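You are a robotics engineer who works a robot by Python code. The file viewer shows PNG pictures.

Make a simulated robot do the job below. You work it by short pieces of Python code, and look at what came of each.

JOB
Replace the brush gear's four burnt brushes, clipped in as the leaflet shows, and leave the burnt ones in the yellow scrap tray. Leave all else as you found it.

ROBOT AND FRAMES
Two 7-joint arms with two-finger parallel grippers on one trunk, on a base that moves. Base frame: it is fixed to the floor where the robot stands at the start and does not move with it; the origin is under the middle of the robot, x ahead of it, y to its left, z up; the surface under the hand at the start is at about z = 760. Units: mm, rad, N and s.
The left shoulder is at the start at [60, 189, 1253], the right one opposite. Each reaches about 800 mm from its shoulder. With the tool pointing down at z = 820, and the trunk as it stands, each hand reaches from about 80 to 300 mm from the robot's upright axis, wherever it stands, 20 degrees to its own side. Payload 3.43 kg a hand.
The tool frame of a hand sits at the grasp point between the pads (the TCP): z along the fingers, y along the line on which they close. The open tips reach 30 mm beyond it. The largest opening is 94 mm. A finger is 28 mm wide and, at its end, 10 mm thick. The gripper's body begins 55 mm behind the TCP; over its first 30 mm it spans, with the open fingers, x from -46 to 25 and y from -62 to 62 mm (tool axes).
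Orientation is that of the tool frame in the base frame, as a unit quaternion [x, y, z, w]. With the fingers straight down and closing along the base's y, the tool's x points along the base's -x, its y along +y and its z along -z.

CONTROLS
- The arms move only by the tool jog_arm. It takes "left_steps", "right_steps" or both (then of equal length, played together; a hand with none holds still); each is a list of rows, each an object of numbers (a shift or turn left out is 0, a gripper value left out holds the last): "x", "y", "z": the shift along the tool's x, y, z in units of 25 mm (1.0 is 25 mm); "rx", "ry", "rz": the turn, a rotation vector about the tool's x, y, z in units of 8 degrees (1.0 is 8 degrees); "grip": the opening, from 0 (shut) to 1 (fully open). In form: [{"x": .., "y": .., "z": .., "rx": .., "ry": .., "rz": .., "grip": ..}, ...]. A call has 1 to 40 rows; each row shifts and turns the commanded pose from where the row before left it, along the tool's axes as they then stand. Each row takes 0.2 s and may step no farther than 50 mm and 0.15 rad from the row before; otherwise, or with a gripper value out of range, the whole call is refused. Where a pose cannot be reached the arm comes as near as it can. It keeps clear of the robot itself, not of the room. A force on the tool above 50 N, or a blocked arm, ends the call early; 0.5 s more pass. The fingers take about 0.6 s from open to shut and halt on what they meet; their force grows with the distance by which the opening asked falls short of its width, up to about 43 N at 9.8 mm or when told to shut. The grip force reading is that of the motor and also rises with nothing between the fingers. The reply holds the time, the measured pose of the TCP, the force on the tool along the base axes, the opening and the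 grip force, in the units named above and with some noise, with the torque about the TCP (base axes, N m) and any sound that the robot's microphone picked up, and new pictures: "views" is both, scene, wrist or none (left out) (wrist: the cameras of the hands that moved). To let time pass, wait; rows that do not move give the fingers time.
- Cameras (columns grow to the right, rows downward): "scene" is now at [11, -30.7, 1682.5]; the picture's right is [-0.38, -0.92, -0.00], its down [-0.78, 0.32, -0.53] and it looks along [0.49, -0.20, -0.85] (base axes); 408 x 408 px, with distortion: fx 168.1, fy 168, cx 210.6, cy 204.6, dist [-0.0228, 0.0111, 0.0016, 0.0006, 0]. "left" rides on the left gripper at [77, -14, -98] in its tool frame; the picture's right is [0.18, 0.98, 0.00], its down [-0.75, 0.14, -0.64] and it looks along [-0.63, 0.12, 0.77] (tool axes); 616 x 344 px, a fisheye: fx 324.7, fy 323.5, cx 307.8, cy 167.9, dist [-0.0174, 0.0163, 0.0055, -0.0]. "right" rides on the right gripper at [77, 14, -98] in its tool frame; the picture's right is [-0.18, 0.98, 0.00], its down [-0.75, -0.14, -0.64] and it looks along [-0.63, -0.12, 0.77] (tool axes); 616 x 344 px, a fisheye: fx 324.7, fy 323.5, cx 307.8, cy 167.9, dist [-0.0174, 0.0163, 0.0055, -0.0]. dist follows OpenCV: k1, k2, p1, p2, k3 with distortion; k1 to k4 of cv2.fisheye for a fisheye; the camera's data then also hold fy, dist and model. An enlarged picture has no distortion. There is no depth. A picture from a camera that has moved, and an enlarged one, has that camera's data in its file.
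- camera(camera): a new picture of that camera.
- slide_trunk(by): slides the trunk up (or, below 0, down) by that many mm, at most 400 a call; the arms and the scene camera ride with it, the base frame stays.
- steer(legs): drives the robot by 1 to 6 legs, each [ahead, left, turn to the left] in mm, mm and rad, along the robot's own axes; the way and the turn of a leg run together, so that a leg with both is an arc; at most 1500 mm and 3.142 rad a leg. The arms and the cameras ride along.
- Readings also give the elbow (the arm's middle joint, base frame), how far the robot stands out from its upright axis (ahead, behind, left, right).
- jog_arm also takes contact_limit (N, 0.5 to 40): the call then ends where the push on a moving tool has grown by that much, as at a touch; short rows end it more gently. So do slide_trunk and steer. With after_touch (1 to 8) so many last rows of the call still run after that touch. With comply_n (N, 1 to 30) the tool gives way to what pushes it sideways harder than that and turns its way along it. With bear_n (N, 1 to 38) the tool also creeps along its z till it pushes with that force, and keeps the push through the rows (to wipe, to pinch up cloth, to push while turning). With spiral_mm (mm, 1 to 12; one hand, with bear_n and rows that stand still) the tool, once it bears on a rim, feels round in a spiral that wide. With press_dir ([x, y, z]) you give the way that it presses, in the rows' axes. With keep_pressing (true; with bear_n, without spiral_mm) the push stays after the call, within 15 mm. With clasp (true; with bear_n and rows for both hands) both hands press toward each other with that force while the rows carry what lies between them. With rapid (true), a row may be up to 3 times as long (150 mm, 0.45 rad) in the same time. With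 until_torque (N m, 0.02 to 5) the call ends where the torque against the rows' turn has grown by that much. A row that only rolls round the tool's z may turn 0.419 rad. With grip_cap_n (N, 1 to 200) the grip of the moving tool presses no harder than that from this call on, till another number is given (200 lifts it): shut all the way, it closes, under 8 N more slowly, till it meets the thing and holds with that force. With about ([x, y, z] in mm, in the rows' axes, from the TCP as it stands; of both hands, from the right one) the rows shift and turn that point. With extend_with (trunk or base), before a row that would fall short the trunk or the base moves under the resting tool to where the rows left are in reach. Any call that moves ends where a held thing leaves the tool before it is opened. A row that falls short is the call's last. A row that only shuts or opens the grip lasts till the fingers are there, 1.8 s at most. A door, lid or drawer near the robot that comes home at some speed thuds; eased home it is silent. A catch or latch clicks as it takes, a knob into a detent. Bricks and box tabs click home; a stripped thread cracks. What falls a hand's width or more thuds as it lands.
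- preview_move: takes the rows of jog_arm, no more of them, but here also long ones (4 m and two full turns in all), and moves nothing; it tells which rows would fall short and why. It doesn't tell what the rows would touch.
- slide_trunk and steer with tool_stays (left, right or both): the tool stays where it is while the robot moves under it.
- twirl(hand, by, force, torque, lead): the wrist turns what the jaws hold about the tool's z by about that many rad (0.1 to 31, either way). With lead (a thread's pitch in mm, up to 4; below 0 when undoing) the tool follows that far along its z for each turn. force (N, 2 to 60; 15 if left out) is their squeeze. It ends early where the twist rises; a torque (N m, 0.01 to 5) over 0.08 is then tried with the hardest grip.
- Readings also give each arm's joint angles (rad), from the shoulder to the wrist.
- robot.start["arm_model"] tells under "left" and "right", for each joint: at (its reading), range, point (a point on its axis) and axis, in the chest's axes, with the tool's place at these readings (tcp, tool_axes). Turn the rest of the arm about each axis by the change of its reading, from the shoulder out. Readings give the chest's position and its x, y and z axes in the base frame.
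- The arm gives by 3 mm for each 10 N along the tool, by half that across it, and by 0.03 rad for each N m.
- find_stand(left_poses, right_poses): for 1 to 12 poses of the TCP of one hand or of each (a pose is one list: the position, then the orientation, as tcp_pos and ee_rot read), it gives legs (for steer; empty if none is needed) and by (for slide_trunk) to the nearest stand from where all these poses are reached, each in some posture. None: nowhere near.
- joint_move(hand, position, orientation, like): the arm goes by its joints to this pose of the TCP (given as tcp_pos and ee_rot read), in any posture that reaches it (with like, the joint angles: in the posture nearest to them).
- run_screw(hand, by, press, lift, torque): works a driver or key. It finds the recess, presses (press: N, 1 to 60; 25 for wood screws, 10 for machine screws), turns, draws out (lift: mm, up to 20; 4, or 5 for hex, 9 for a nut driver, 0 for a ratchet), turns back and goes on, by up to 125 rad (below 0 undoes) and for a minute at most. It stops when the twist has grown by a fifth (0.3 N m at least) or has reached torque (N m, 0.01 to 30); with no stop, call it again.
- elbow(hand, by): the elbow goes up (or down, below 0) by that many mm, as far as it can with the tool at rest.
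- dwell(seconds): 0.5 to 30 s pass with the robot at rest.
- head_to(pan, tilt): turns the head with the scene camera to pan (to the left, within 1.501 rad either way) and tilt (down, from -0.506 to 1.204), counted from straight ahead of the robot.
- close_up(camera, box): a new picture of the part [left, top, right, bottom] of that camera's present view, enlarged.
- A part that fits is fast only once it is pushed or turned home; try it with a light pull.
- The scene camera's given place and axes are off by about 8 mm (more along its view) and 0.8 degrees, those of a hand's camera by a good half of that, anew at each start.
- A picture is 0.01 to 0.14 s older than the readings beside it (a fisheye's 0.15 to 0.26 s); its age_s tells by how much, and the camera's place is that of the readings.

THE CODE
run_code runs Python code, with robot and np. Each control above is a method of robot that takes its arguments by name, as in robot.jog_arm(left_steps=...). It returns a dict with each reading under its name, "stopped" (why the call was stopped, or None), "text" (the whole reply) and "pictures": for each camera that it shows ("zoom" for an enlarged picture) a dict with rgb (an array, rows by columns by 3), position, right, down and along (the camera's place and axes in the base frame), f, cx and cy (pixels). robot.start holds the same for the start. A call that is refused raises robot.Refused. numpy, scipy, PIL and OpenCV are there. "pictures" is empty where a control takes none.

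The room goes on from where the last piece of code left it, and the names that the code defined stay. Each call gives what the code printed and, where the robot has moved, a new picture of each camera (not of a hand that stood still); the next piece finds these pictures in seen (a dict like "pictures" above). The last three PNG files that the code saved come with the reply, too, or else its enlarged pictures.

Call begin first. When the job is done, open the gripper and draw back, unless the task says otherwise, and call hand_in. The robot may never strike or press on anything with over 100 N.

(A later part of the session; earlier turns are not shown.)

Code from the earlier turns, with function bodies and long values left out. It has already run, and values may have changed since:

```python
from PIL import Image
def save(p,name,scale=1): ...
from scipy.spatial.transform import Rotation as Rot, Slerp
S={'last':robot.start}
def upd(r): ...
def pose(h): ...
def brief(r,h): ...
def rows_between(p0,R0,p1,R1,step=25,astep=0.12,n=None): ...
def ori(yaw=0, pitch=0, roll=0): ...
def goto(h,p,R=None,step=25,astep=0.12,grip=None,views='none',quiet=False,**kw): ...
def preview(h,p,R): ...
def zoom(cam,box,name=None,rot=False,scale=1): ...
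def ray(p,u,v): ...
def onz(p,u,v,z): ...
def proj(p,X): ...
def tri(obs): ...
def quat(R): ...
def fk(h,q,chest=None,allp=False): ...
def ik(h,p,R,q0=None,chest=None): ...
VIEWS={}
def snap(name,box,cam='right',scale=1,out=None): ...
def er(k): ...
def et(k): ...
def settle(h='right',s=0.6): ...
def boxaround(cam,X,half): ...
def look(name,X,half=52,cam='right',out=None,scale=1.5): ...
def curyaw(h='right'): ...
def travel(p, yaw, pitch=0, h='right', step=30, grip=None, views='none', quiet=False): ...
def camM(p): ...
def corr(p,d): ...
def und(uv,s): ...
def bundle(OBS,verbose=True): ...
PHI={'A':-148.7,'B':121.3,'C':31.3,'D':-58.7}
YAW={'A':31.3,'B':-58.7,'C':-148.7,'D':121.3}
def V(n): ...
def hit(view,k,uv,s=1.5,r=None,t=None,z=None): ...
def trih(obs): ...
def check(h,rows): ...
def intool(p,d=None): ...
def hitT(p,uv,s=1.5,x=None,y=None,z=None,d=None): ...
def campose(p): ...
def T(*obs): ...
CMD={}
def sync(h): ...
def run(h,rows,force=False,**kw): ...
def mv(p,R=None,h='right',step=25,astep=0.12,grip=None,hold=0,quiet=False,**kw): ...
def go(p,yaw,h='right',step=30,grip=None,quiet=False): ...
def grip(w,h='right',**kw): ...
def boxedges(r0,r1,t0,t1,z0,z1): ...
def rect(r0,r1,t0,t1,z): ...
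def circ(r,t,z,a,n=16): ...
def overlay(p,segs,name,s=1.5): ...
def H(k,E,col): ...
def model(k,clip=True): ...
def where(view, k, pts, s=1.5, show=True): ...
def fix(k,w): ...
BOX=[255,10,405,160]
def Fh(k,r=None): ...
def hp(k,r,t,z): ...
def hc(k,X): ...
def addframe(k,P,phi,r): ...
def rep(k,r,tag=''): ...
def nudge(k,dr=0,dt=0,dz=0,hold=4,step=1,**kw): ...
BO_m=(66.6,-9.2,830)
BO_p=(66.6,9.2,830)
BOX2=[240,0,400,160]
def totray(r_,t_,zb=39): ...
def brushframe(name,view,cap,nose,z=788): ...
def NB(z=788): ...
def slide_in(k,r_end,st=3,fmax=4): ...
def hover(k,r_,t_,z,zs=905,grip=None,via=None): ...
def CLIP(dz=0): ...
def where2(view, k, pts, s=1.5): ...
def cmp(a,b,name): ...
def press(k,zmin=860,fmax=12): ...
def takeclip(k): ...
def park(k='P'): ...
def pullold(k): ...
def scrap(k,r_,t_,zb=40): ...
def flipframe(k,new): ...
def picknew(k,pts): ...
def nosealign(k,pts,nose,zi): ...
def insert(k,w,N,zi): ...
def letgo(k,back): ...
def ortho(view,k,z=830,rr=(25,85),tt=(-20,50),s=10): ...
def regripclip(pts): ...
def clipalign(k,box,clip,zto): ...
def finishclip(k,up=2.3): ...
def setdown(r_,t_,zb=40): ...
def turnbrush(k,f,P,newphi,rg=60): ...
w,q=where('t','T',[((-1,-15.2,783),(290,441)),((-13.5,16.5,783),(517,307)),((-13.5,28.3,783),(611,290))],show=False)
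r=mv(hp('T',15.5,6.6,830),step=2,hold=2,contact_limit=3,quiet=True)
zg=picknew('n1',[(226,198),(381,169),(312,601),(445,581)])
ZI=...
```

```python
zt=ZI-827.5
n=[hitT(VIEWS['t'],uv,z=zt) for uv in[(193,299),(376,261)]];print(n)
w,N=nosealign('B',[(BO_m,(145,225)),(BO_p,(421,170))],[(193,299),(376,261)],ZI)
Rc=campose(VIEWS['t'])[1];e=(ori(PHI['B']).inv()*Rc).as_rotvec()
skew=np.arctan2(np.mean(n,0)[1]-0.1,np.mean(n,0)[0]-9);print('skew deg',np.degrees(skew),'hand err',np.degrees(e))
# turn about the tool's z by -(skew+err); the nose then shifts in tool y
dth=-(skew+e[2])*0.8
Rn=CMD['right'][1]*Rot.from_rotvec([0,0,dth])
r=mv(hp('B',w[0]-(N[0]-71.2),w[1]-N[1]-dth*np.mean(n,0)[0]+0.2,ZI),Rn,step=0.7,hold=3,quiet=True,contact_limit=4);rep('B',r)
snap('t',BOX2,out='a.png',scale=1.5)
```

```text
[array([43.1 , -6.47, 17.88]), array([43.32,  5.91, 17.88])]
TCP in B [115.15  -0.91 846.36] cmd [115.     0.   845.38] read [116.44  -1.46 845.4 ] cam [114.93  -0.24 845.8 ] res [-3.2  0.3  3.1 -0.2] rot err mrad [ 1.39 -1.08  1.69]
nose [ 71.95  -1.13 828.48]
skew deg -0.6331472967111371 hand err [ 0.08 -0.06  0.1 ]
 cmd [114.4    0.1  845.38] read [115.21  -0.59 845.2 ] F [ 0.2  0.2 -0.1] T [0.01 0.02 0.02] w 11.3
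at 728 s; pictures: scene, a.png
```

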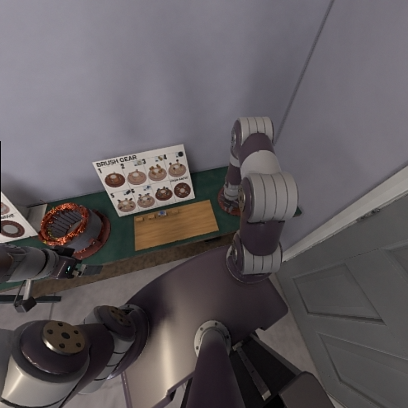

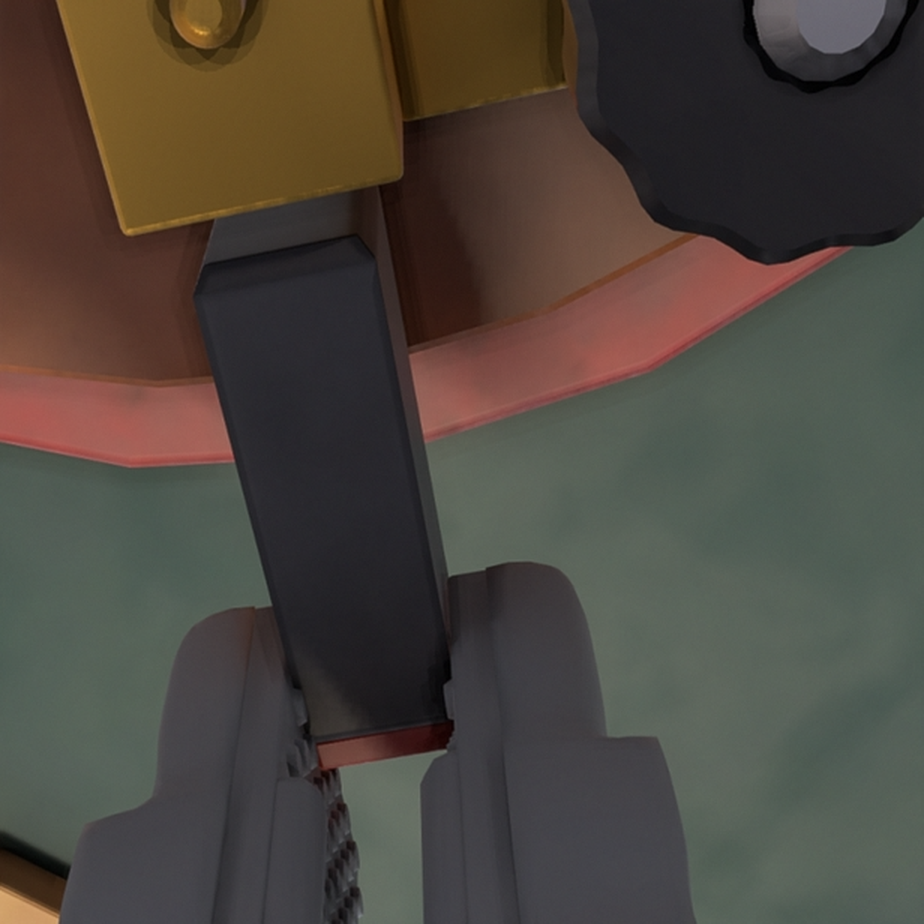

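```python
w,N=nosealign('B',[(BO_m,(124,237)),(BO_p,(403,178))],[(193,299),(376,261)],ZI)
N[1]-=0.2
ok=insert('B',w,N,ZI);print(ok)
snap('t',BOX,out='a.png',scale=1.5)
```

```text
TCP in B [115.1   -0.09 845.1 ] cmd [114.4    0.1  845.38] read [115.21  -0.59 845.2 ] cam [115.63   0.1  843.72] res [-2.6 -0.2  2.6  0.3] rot err mrad [ 1.32 -2.61  8.98]
nose [ 71.91   0.01 827.21]
 cmd [113.19   0.1  845.38] read [112.5   -0.81 843.8 ] F [ 0.6 -0.6 -0.3] T [ 0.02 -0.01 -0.01] w 11.3  
 cmd [111.69   0.1  845.38] read [112.08   1.19 844.2 ] F [-0.  -1.2  0. ] T [ 0.01  0.   -0.01] w 11.3  
 cmd [110.19   0.1  845.38] read [111.52  -1.27 845.1 ] F [1.  0.3 0.7] T [-0.01 -0.    0.01] w 11.3  
 cmd [108.69   0.1  845.38] read [108.93  -0.52 844.8 ] F [ 0.5 -0.4  0.1] T [-0.02  0.   -0.02] w 11.3  
 cmd [107.19   0.1  845.38] read [109.53  -1.47 845.2 ] F [3.4 0.2 3. ] T [ 0.01 -0.04 -0.01] w 11.3  
 cmd [103.19   0.1  845.98] read [103.72  -0.63 846.9 ] F [-0.1 -0.2 -0.9] T [-0.02  0.    0.01] w 11.3  
 cmd [ 99.19   0.1  845.98] read [101.35  -0.47 847.7 ] F [ 0.9 -1.5  0. ] T [-0.07  0.02  0.07] w 11.3  
 cmd [ 95.19  -0.12 845.98] read [ 95.6    0.45 845.1 ] F [ 0.7 -2.3 -0.3] T [-0.01 -0.02  0.07] w 11.3  
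 cmd [ 91.19  -0.46 845.98] read [ 92.08   0.25 846.4 ] F [ 0.9 -0.5  0.4] T [0.04 0.   0.01] w 11.3  
 cmd [ 87.19  -0.46 845.98] read [ 87.72  -0.38 846.5 ] F [ 0.1  0.4 -0.6] T [-0.01 -0.03  0.  ] w 11.3  
 cmd [ 86.99  -0.46 845.98] read [ 87.81  -0.43 846.5 ] F [ 0.1 -0.5  1.2] T [-0.01 -0.02 -0.04] w 11.3  
 cmd [ 86.19  -0.46 845.98] read [ 88.7  -0.5 845.8] F [-0.5  0.3 -0.6] T [-0.   -0.02  0.07] w 11.3  
 cmd [ 85.39  -0.46 845.98] read [ 84.99  -0.24 845.6 ] F [ 1.2 -0.9  1.2] T [-0.    0.04 -0.01] w 11.3  
 cmd [ 84.59  -0.46 845.98] read [ 85.58   0.34 845.  ] F [0.2 0.8 0.3] T [ 0.01 -0.01 -0.02] w 11.3  
 cmd [ 83.79  -0.46 845.98] read [ 84.3    0.53 845.6 ] F [ 0.4 -0.9 -0.2] T [-0.02  0.01  0.02] w 11.3  
 cmd [ 82.99  -0.46 845.98] read [ 84.21   0.59 845.6 ] F [ 0.6 -0.  -0.1] T [-0.03  0.02  0.03] w 11.3  
 cmd [ 82.19  -0.46 845.98] read [ 83.77   0.62 845.7 ] F [ 2.7 -0.9 -0.3] T [-0.02 -0.05  0.02] w 11.3  
expected end 84.49458374074742
True
at 748 s; pictures: scene, right, a.png
```

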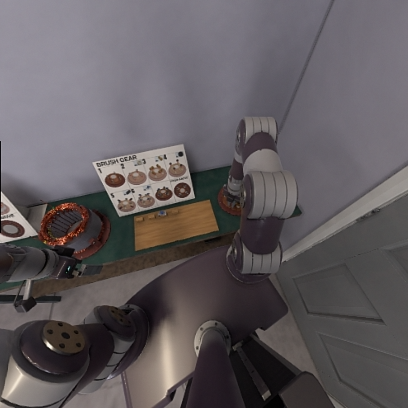

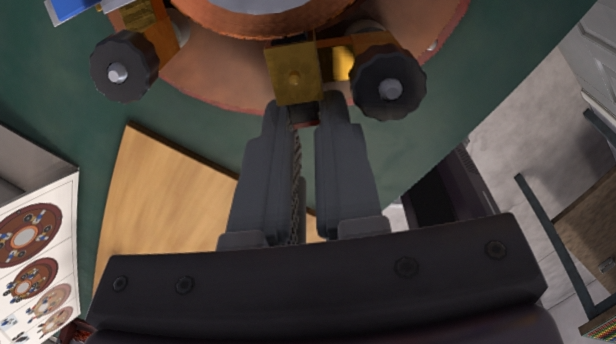

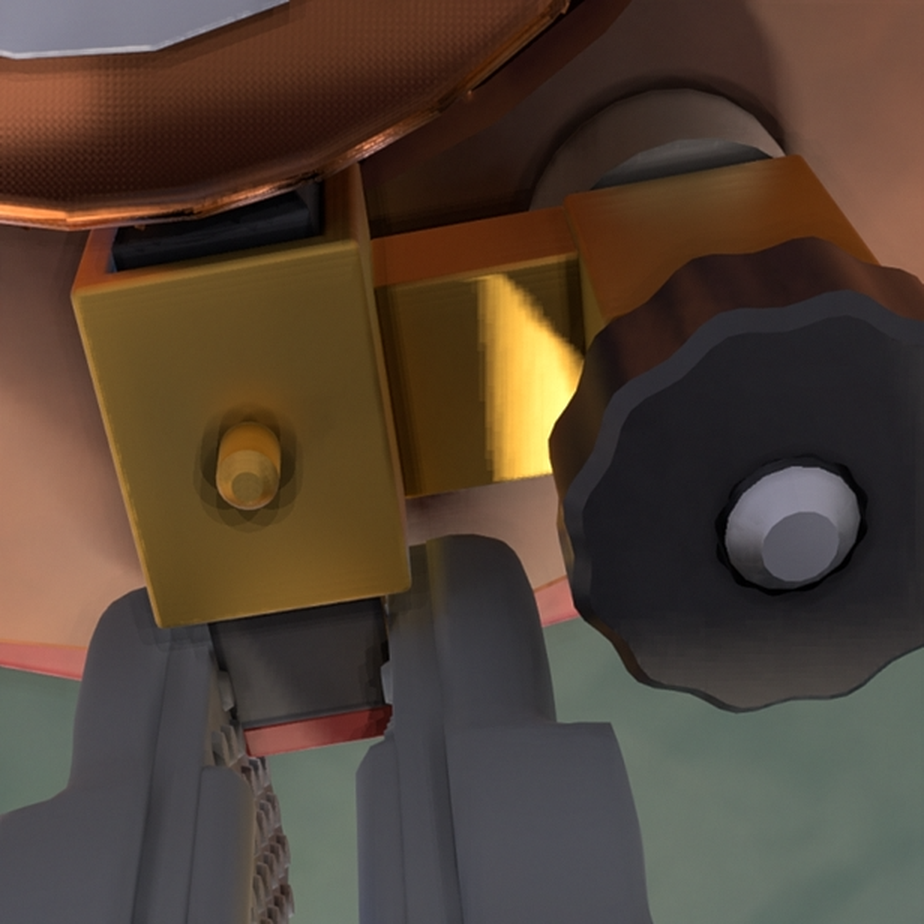

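```python
b=0.6
for i in range(3):
    r=nudge('B',dr=-0.5,hold=4);b+=0.4
    if Fh('B')[0][0]>4:break
letgo('B',b)
hover('K',78.6,0,845,zs=915,grip=18/94)
snap('t',BOX,out='a.png',scale=1.5)
```

```text
cmd [ 81.69  -0.46 845.98] read [ 83.77   0.62 845.7 ] F [ 2.4 -0.6  0.3] T [-0.01 -0.08  0.  ] w 11.3  
 cmd [ 81.19  -0.46 845.98] read [ 83.77   0.62 845.9 ] F [ 5.3  0.1 -0.9] T [-0.02 -0.08  0.02] w 11.3  
 cmd [ 82.59  -0.46 845.98] read [ 83.83   0.35 846.  ] F [2.2 0.7 0.1] T [ 0.01 -0.09  0.  ] w 11.3  
t 752.4 right pos [433.9, -357.6, 845.5] q [0.869, -0.495, 0.003, -0.002] F [0.5, 0.1, -0.5] T [0.0, 0.02, -0.02] w 15.5 ff 0.0 stop None
 cmd [ 82.59  -0.46 845.98] read [ 82.86   1.06 845.5 ] F [-0.2 -0.5 -0.5] T [ 0.02 -0.01 -0.02] w 15.5  
 cmd [ 85.09  -0.46 847.98] read [ 85.37  -0.59 848.7 ] F [-0.1  0.3  0.2] T [-0.01  0.02 -0.01] w 15.5  
 cmd [ 83.5   0.  872.5] read [ 83.33   0.3  873.2 ] F [-0.5  0.4  0.6] T [ 0.   -0.01 -0.02] w 15.5  
 cmd [ 78.6   0.  845. ] read [ 78.88  -0.73 844.4 ] F [ 0.7  0.1 -0.9] T [ 0.05  0.01 -0.03] w 18.2
at 763 s; pictures: scene, right, b.png, a.png
```

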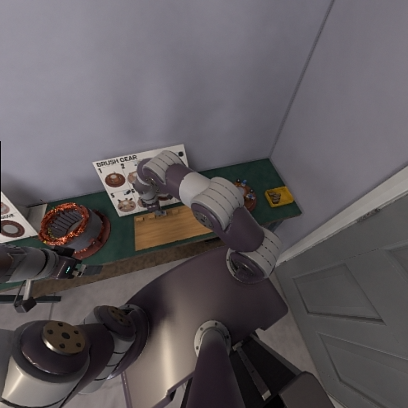

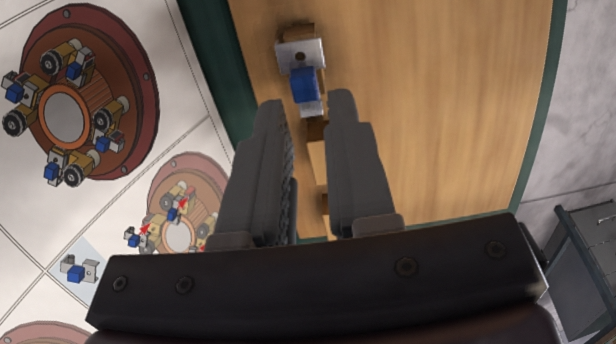

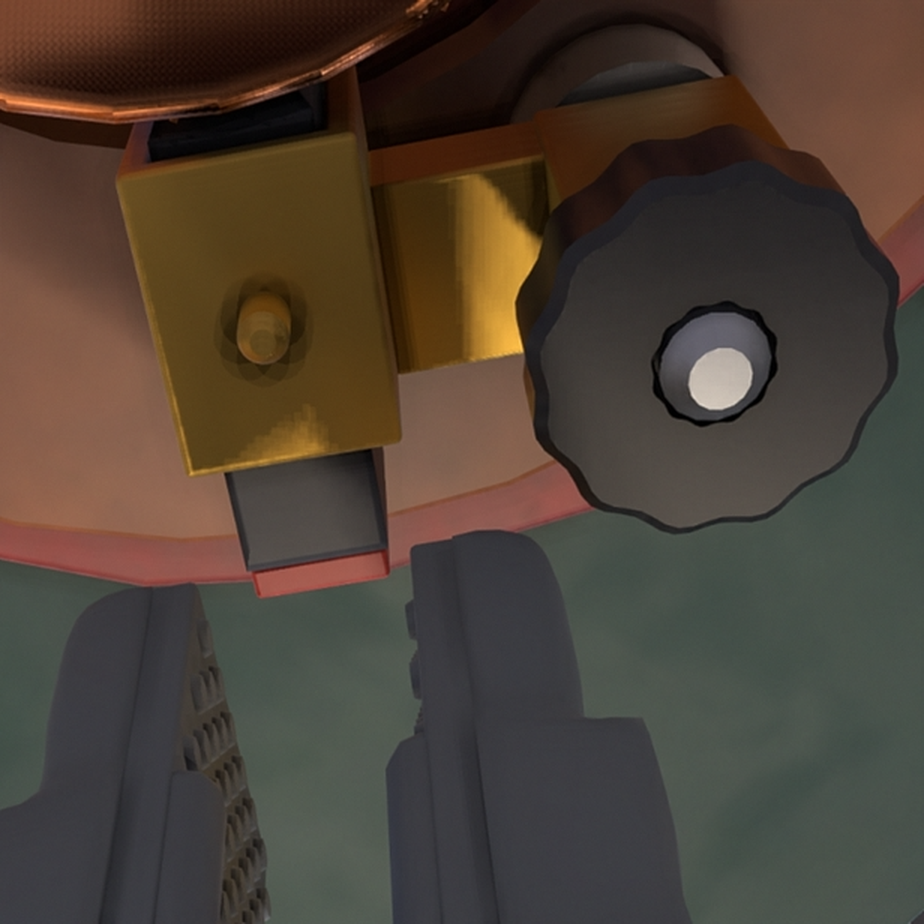

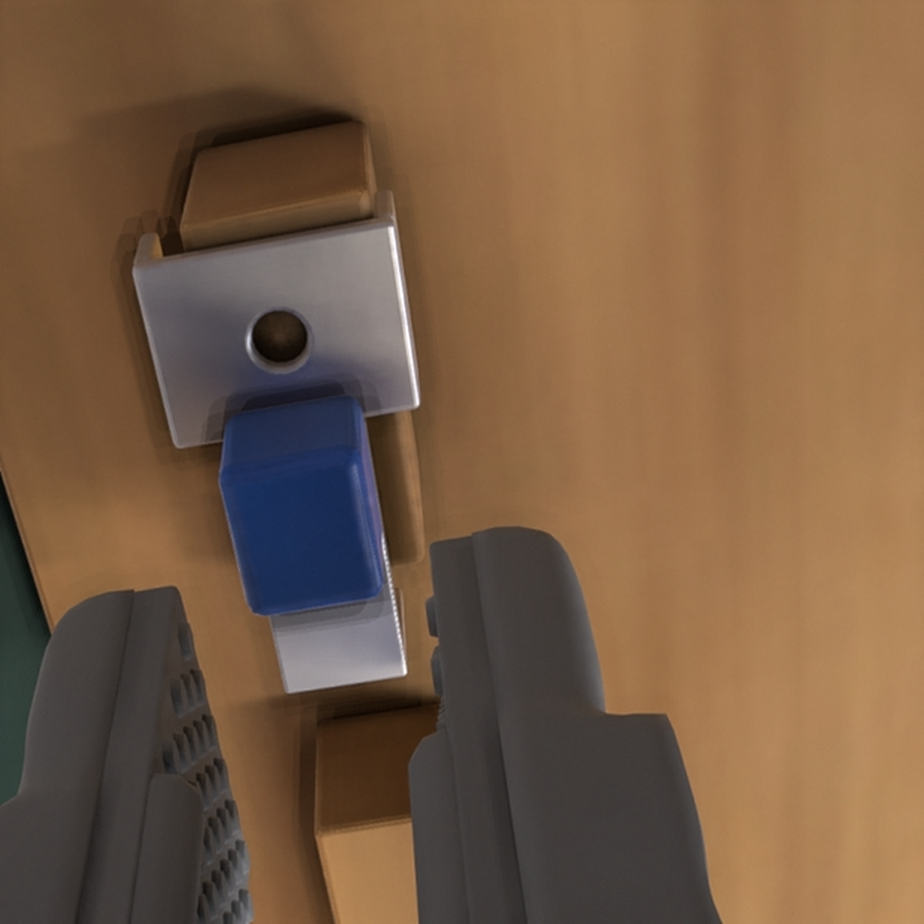

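```python
if regripclip([(132,274),(396,221),(176,449),(420,407),(286,693),(407,675)]):
    hover('B',79,0,882,zs=915)
    snap('t',BOX,out='a.png',scale=1.5)
```

```text
TCP in K [ 77.82   1.03 844.75] phi 76.17 dyaw -0.03 res [-0.3 -1.8 -0.9  1.6 -0.9 -0.1  1.1  0.1  0.   0.3  1.1  0. ] rot err mrad [ 6.64  1.01 -1.47]
 cmd [ 78.4   0.  822.9] read [ 79.42  -0.53 823.  ] F [-1.   0.1  0. ] T [ 0.04 -0.   -0.02] w 18.2  
t 766.3 right pos [578.0, -5.9, 823.0] q [-0.617, 0.787, 0.0, -0.001] F [-0.5, -0.5, 0.0] T [0.02, 0.0, 0.01] w 10.8 ff 43.2 stop None
 cmd [ 79.   0. 882.] read [ 78.48  -0.37 882.1 ] F [-1.2 -0.4 -1. ] T [ 0.01  0.01 -0.06] w 10.8
at 775 s; pictures: scene, right, a.png
```

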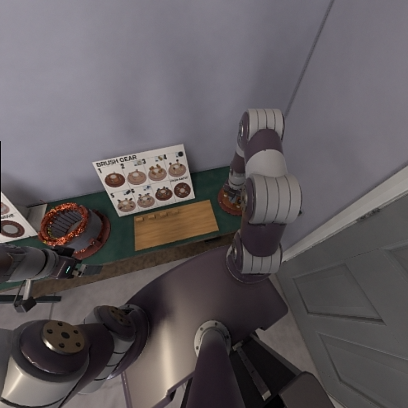

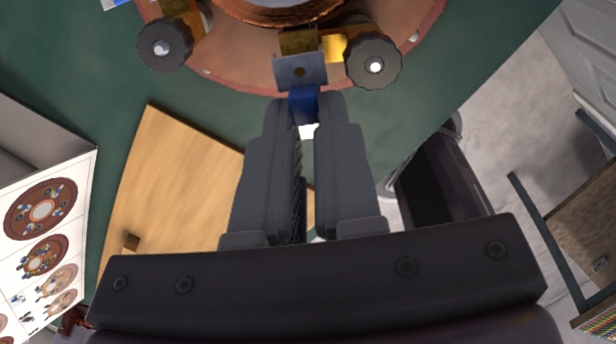

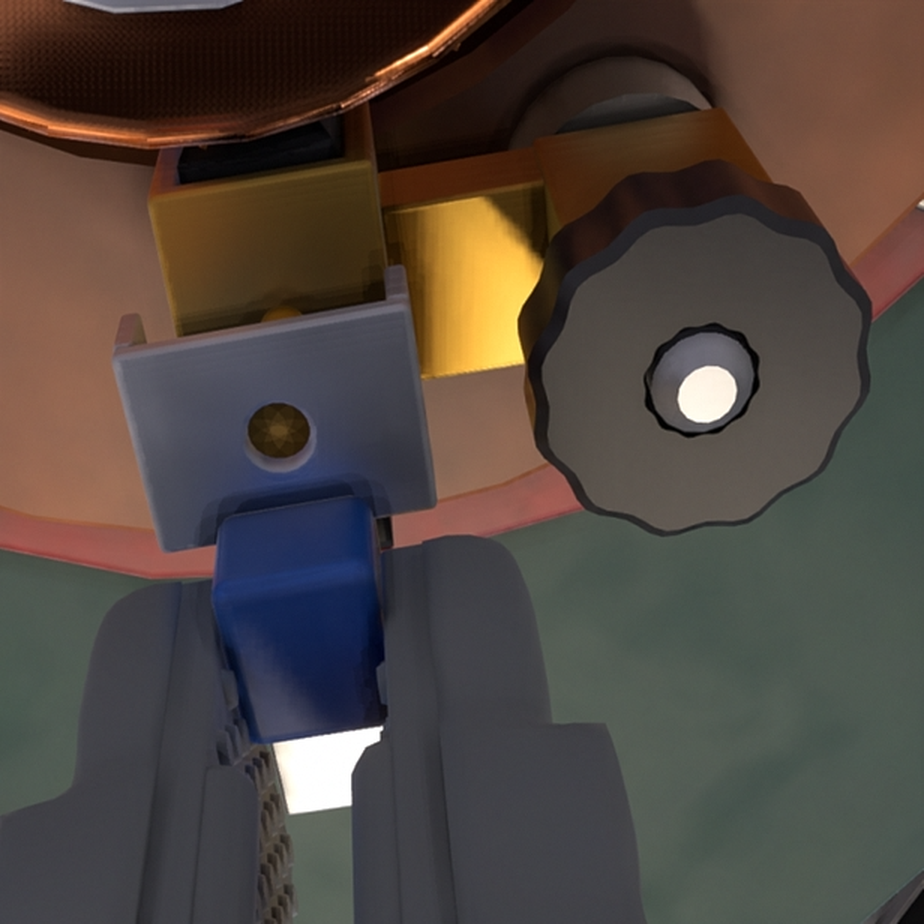

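```python
clipalign('B',[(148,202),(375,159)],[(113,360),(411,299)],872.5)
snap('t',BOX,out='a.png',scale=1.5)
```

```text
TCP in B [ 79.31  -0.29 881.9 ] cmd [ 79.   0. 882.] read [ 78.48  -0.37 882.1 ] cam [ 79.52   2.09 881.03] res [-1.4  0.   0.6  0.4] rot err mrad [-0.61 -0.46 -5.96]
clip front [array([ 47.96, -11.26, 849.5 ]), array([ 47.33,  10.63, 849.5 ])]
 cmd [ 78.42   0.03 881.2 ] read [ 78.48  -0.37 882.1 ] F [-0.1 -0.2  0.3] T [0.04 0.01 0.01] w 10.8  
 cmd [ 78.42   0.03 872.5 ] read [ 78.66  -1.42 874.2 ] F [-1.1 -0.8  0.4] T [0.   0.02 0.  ] w 10.8
at 778 s; pictures: scene, right, a.png
```

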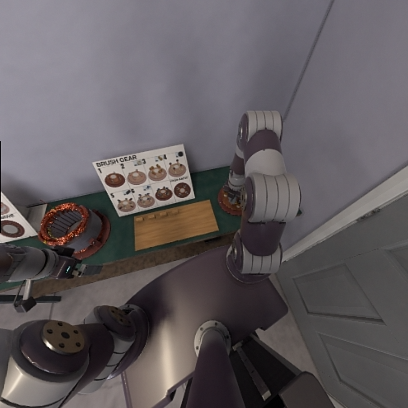

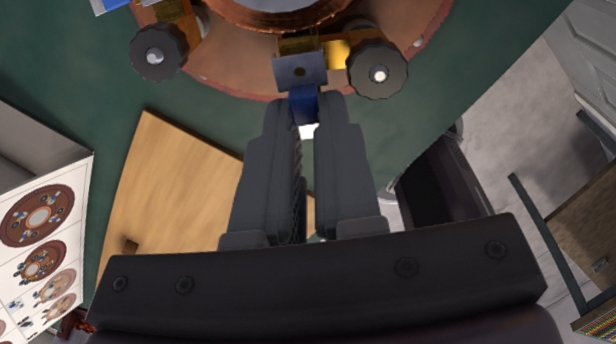

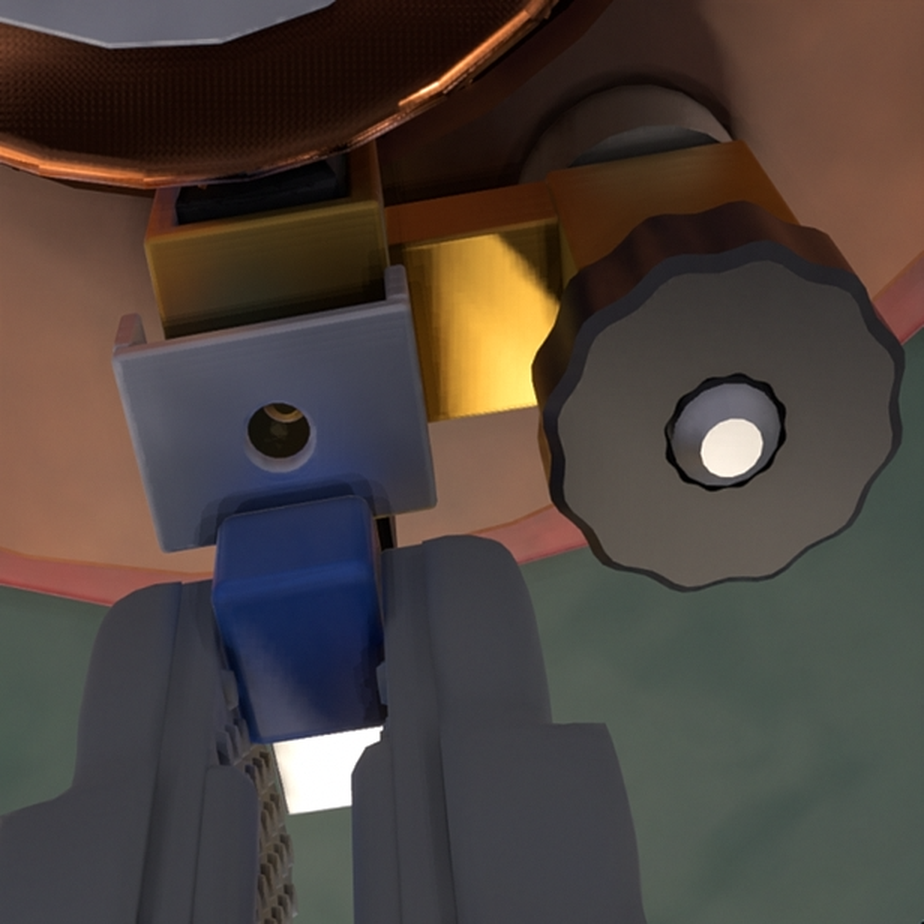

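```python
clipalign('B',[(144,243),(383,199)],[(113,360),(411,299)],874)
press('B',fmax=6)
snap('t',BOX,out='a.png',scale=1.5)
```

```text
TCP in B [ 78.64  -0.61 873.83] cmd [ 78.42   0.03 872.5 ] read [ 78.66  -1.42 874.2 ] cam [ 79.54   1.5  873.48] res [-0.7 -0.2  0.2 -0. ] rot err mrad [-1.5  -1.28 -5.82]
clip front [array([ 47.3 , -11.54, 841.43]), array([ 46.68,  10.34, 841.43])]
 cmd [ 78.4   -0.01 873.13] read [ 78.95   1.56 873.2 ] F [-0.3 -0.4  0.6] T [ 0.03 -0.01 -0.03] w 10.8  
 cmd [ 78.4   -0.01 872.13] read [ 77.45   0.25 871.6 ] F [ 0.6 -0.2  0.5] T [ 0.02 -0.04  0.  ] w 10.8  
 cmd [ 78.4   -0.01 871.13] read [ 79.42   0.22 872.5 ] F [-0.6 -0.6  0. ] T [-0.   -0.02 -0.01] w 10.8  
 cmd [ 78.4   -0.01 870.13] read [ 77.61   1.09 870.2 ] F [-1.1 -1.   0.3] T [-0.01  0.02  0.01] w 10.8  
 cmd [ 78.4   -0.01 869.13] read [ 78.44  -0.24 869.1 ] F [ 0.3  0.2 -0.1] T [-0.04  0.01  0.02] w 10.8  
 cmd [ 78.4   -0.01 868.13] read [ 77.99   0.74 865.8 ] F [-0.  -0.4  1. ] T [-0.03  0.02  0.06] w 10.8  
 cmd [ 78.4   -0.01 867.13] read [ 77.87  -1.18 866.4 ] F [ 0.   1.  -0.5] T [-0.02 -0.01  0.  ] w 10.8  
 cmd [ 78.4   -0.01 866.13] read [ 78.44  -0.24 865.6 ] F [-0.5 -0.2  0.3] T [0.04 0.   0.03] w 10.8  
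 cmd [ 78.4   -0.01 865.13] read [ 79.47  -0.28 865.9 ] F [-0.1 -0.5  0.3] T [-0.03  0.05  0.01] w 10.8  ['heard: snap']
 cmd [ 78.4   -0.01 864.13] read [ 79.47  -0.28 865.9 ] F [ 0.4 -2.7  1.7] T [-0.06  0.05  0.04] w 10.8  
 cmd [ 78.4   -0.41 863.13] read [ 79.51  -0.42 865.8 ] F [0.6 1.3 5.1] T [ 0.08  0.09 -0.03] w 10.8  
 cmd [ 78.4   -0.41 862.13] read [ 79.59  -0.47 865.8 ] F [-0.9  0.4  7.8] T [0.05 0.14 0.  ] w 10.8
at 789 s; pictures: scene, right, a.png
```

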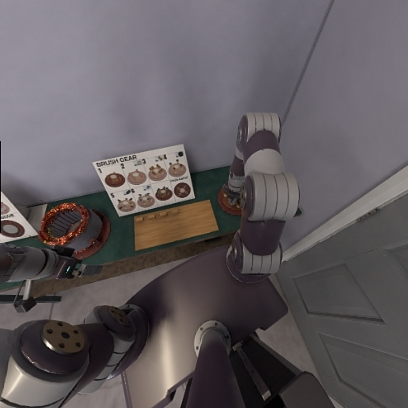

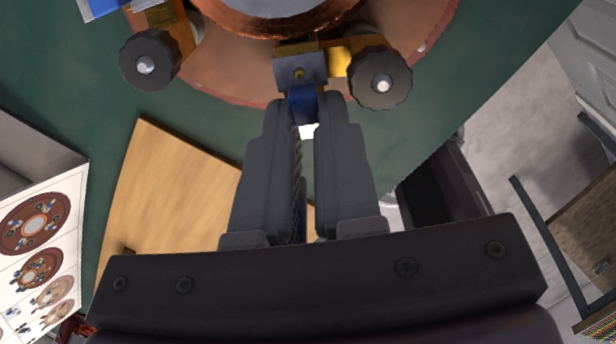

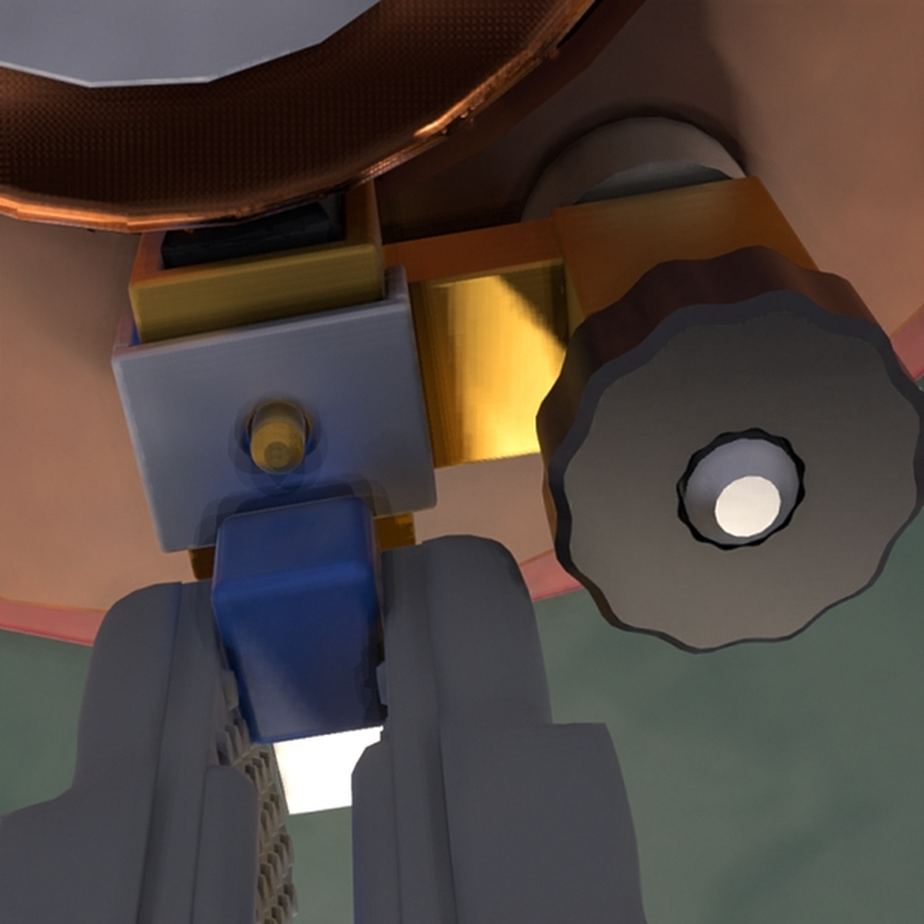

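```python
nudge('B',dz=2.8,hold=3)
n=0
for i in range(5):
    r=nudge('B',dz=0.4,hold=4);n+=0.4
    if Fh('B')[0][2]<-2 or 'pop' in r['text']:break
print(r['text'] if 'heard' in r['text'] else 'no sound')
finishclip('B',-n-0.2)
mv(CMD['right'][0]*[1,1,0]+[0,0,930],quiet=True)
go([380.8,-392.9,966],0,grip=1.0);settle()
snap('final0',[190,50,390,230],out='a.png',scale=1.6)
```

```text
cmd [ 78.4   -0.41 864.93] read [ 79.56  -0.33 865.9 ] F [-0.5  0.4  0.5] T [-0.01  0.06  0.04] w 10.8  
 cmd [ 78.4   -0.41 865.33] read [ 79.56  -0.33 865.9 ] F [-0.3 -0.3 -0.2] T [-0.01  0.03  0.04] w 10.8  
 cmd [ 78.4   -0.41 865.73] read [ 79.56  -0.33 865.9 ] F [ 0.2 -0.2  0.5] T [-0.01  0.01  0.  ] w 10.8  
 cmd [ 78.4   -0.41 866.13] read [ 79.37  -0.45 866.  ] F [ 1.2  0.1 -1.6] T [ 0.01  0.02 -0.01] w 10.8  
 cmd [ 78.4   -0.41 866.53] read [ 79.23  -0.48 866.  ] F [ 2.   1.9 -3.3] T [-0.06  0.   -0.09] w 10.8  
no sound
 cmd [ 78.4   -0.41 864.73] read [ 79.32  -0.53 865.9 ] F [0.7 0.4 3. ] T [ 0.01  0.05 -0.01] w 10.8  
t 796.6 right pos [437.4, -359.7, 863.7] q [0.872, -0.49, -0.002, 0.002] F [-0.1, -0.3, -0.7] T [0.03, -0.01, 0.0] w 16.0 ff 0.1 stop None
 cmd [ 78.4   -0.41 864.73] read [ 79.25  -0.84 863.7 ] F [-0.2  0.2 -0.7] T [-0.02 -0.02  0.  ] w 16.0  
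 cmd [ 78.4   -0.41 882.73] read [ 77.86  -0.82 882.3 ] F [0.1 0.7 0.8] T [-0.    0.04  0.  ] w 16.0  
t 802.7 right pos [380.7, -393.8, 964.7] q [0.001, 1.0, -0.002, 0.0] F [0.4, 0.5, -0.2] T [0.0, -0.03, -0.01] w 93.6 ff 0.2 stop None
at 803 s; pictures: scene, right, b.png, a.png
```

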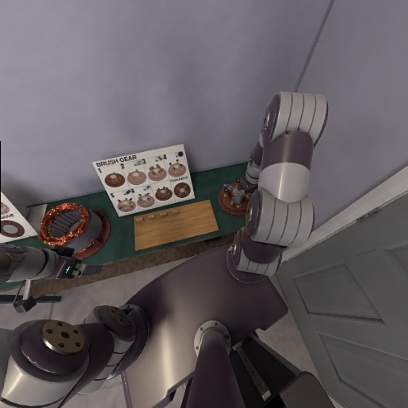

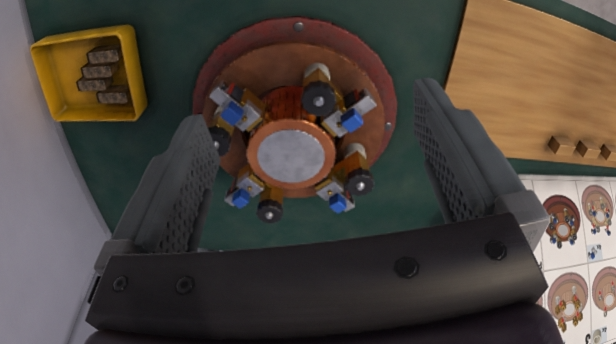

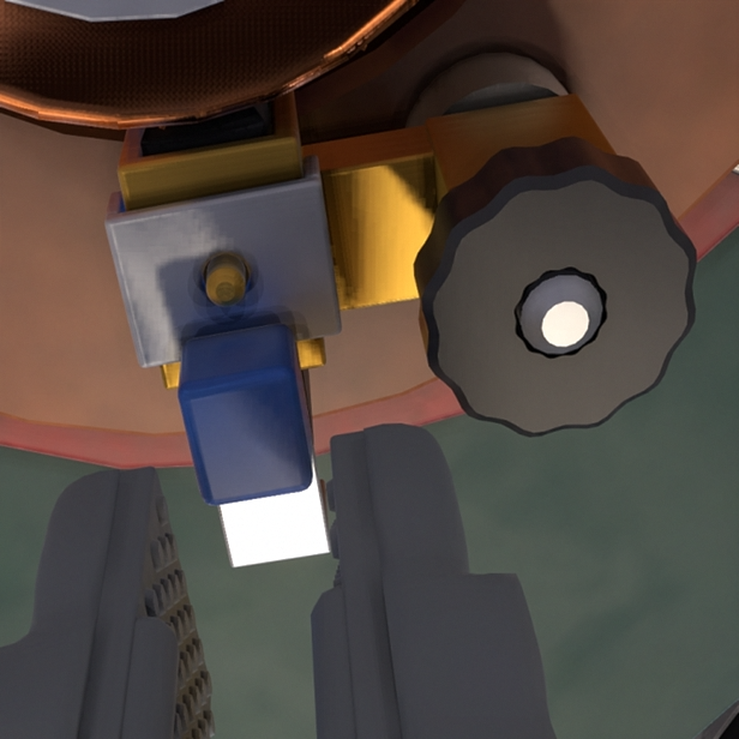

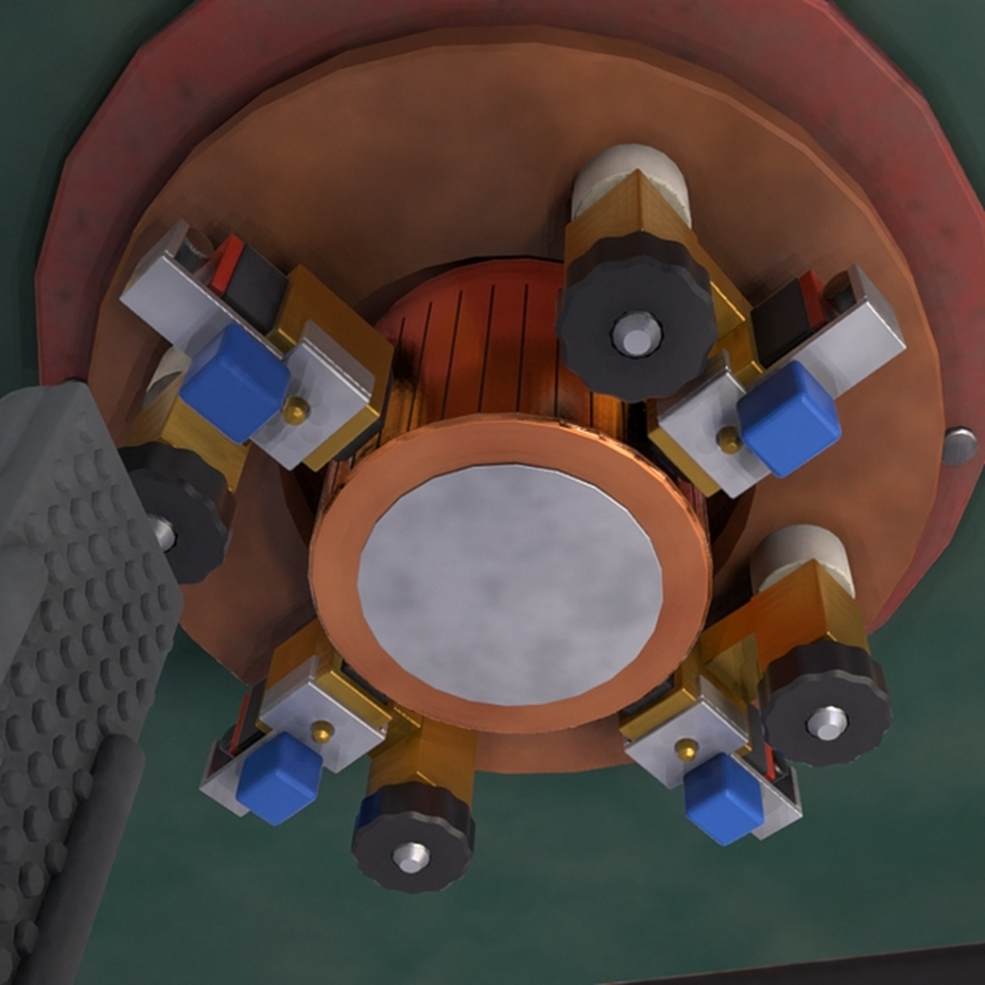

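```python
def nosecrop(view,k,half=9,size=300):
    p=V(view);c=proj(p,hp(k,42,0,824))[0];e=np.linalg.norm(proj(p,hp(k,42+half,0,824))[0]-c)
    im=Image.fromarray(p['rgb']).crop((c[0]-e*1.6,c[1]-e*1.6,c[0]+e*1.6,c[1]+e*1.6)).resize((size,size),Image.LANCZOS)
    return np.array(im)
ims=[]
for k,other in(('A','D'),('B','A')):
    go(hp(k,70,0,915),YAW[k]);settle()
    look(k+'_fin',hp('A',0,0,835),115)
    z=look(other+'_side',hp(other,62,0,825),50);ims.append(z['rgb'][::-1,::-1])
save(np.hstack(ims),'a.png',1.2)
save(np.hstack([VIEWS['B_all']['rgb'],VIEWS['B_fin']['rgb']]),'b.png',1.3)
```

```text
t 804.7 right pos [418.7, -465.4, 912.9] q [-0.271, 0.963, 0.003, 0.001] F [0.3, 0.8, 0.7] T [-0.04, -0.01, 0.02] w 93.6 ff 0.1 stop None
t 808.0 right pos [441.8, -368.9, 912.7] q [0.491, 0.871, -0.002, -0.002] F [-0.3, -0.3, 0.6] T [-0.04, -0.02, 0.02] w 93.6 ff 0.0 stop None
at 809 s; pictures: scene, right, a.png, b.png
```

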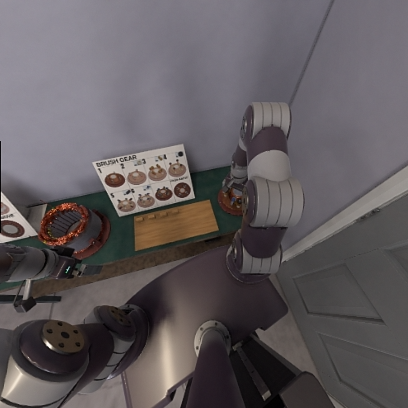

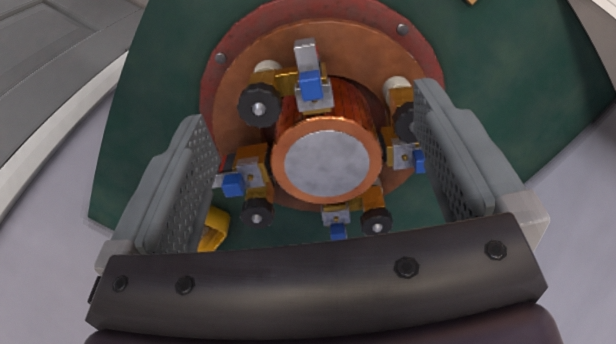

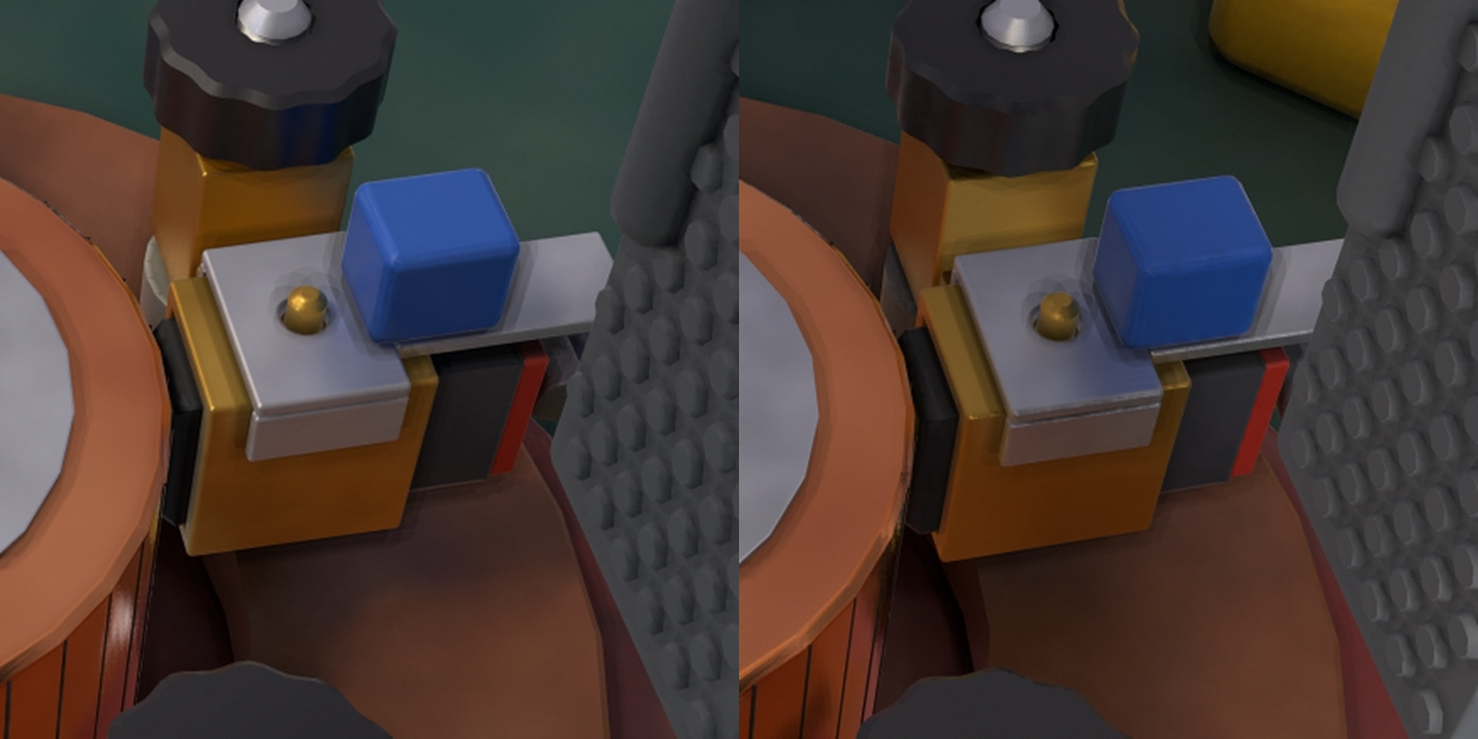

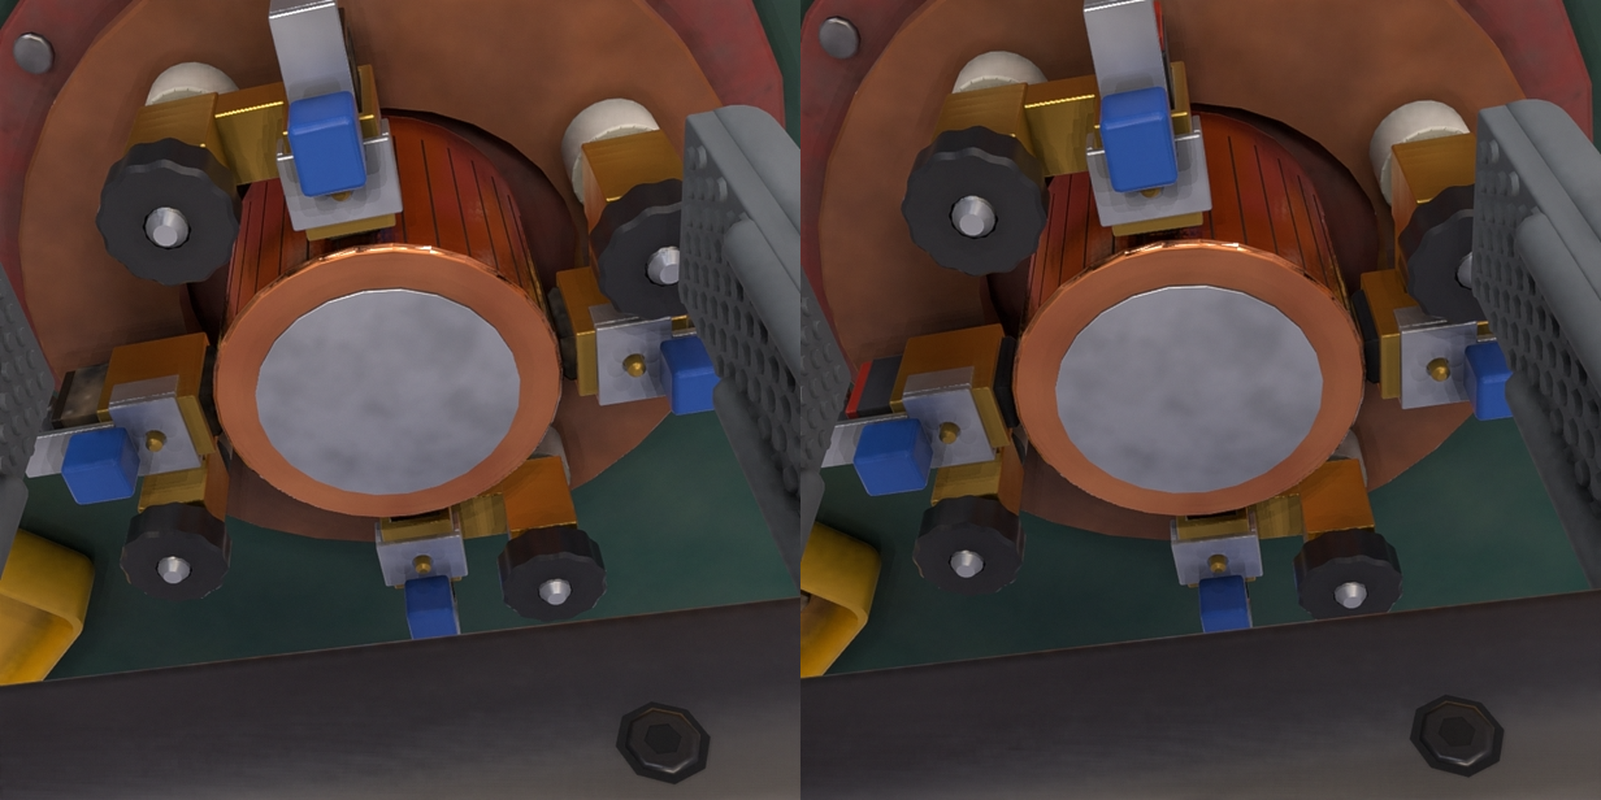

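```python
go(hp('A',78.5,0,915),PHI['A'],grip=16/94,quiet=True)
hover('A',79,0,879)
snap('t',BOX,out='a.png',scale=1.5)
```

```text
cmd [ 79.  -0. 879.] read [ 78.24   0.   879.4 ] F [0.2 0.3 0.5] T [-0.05 -0.    0.03] w 15.6
at 814 s; pictures: scene, right, a.png
```

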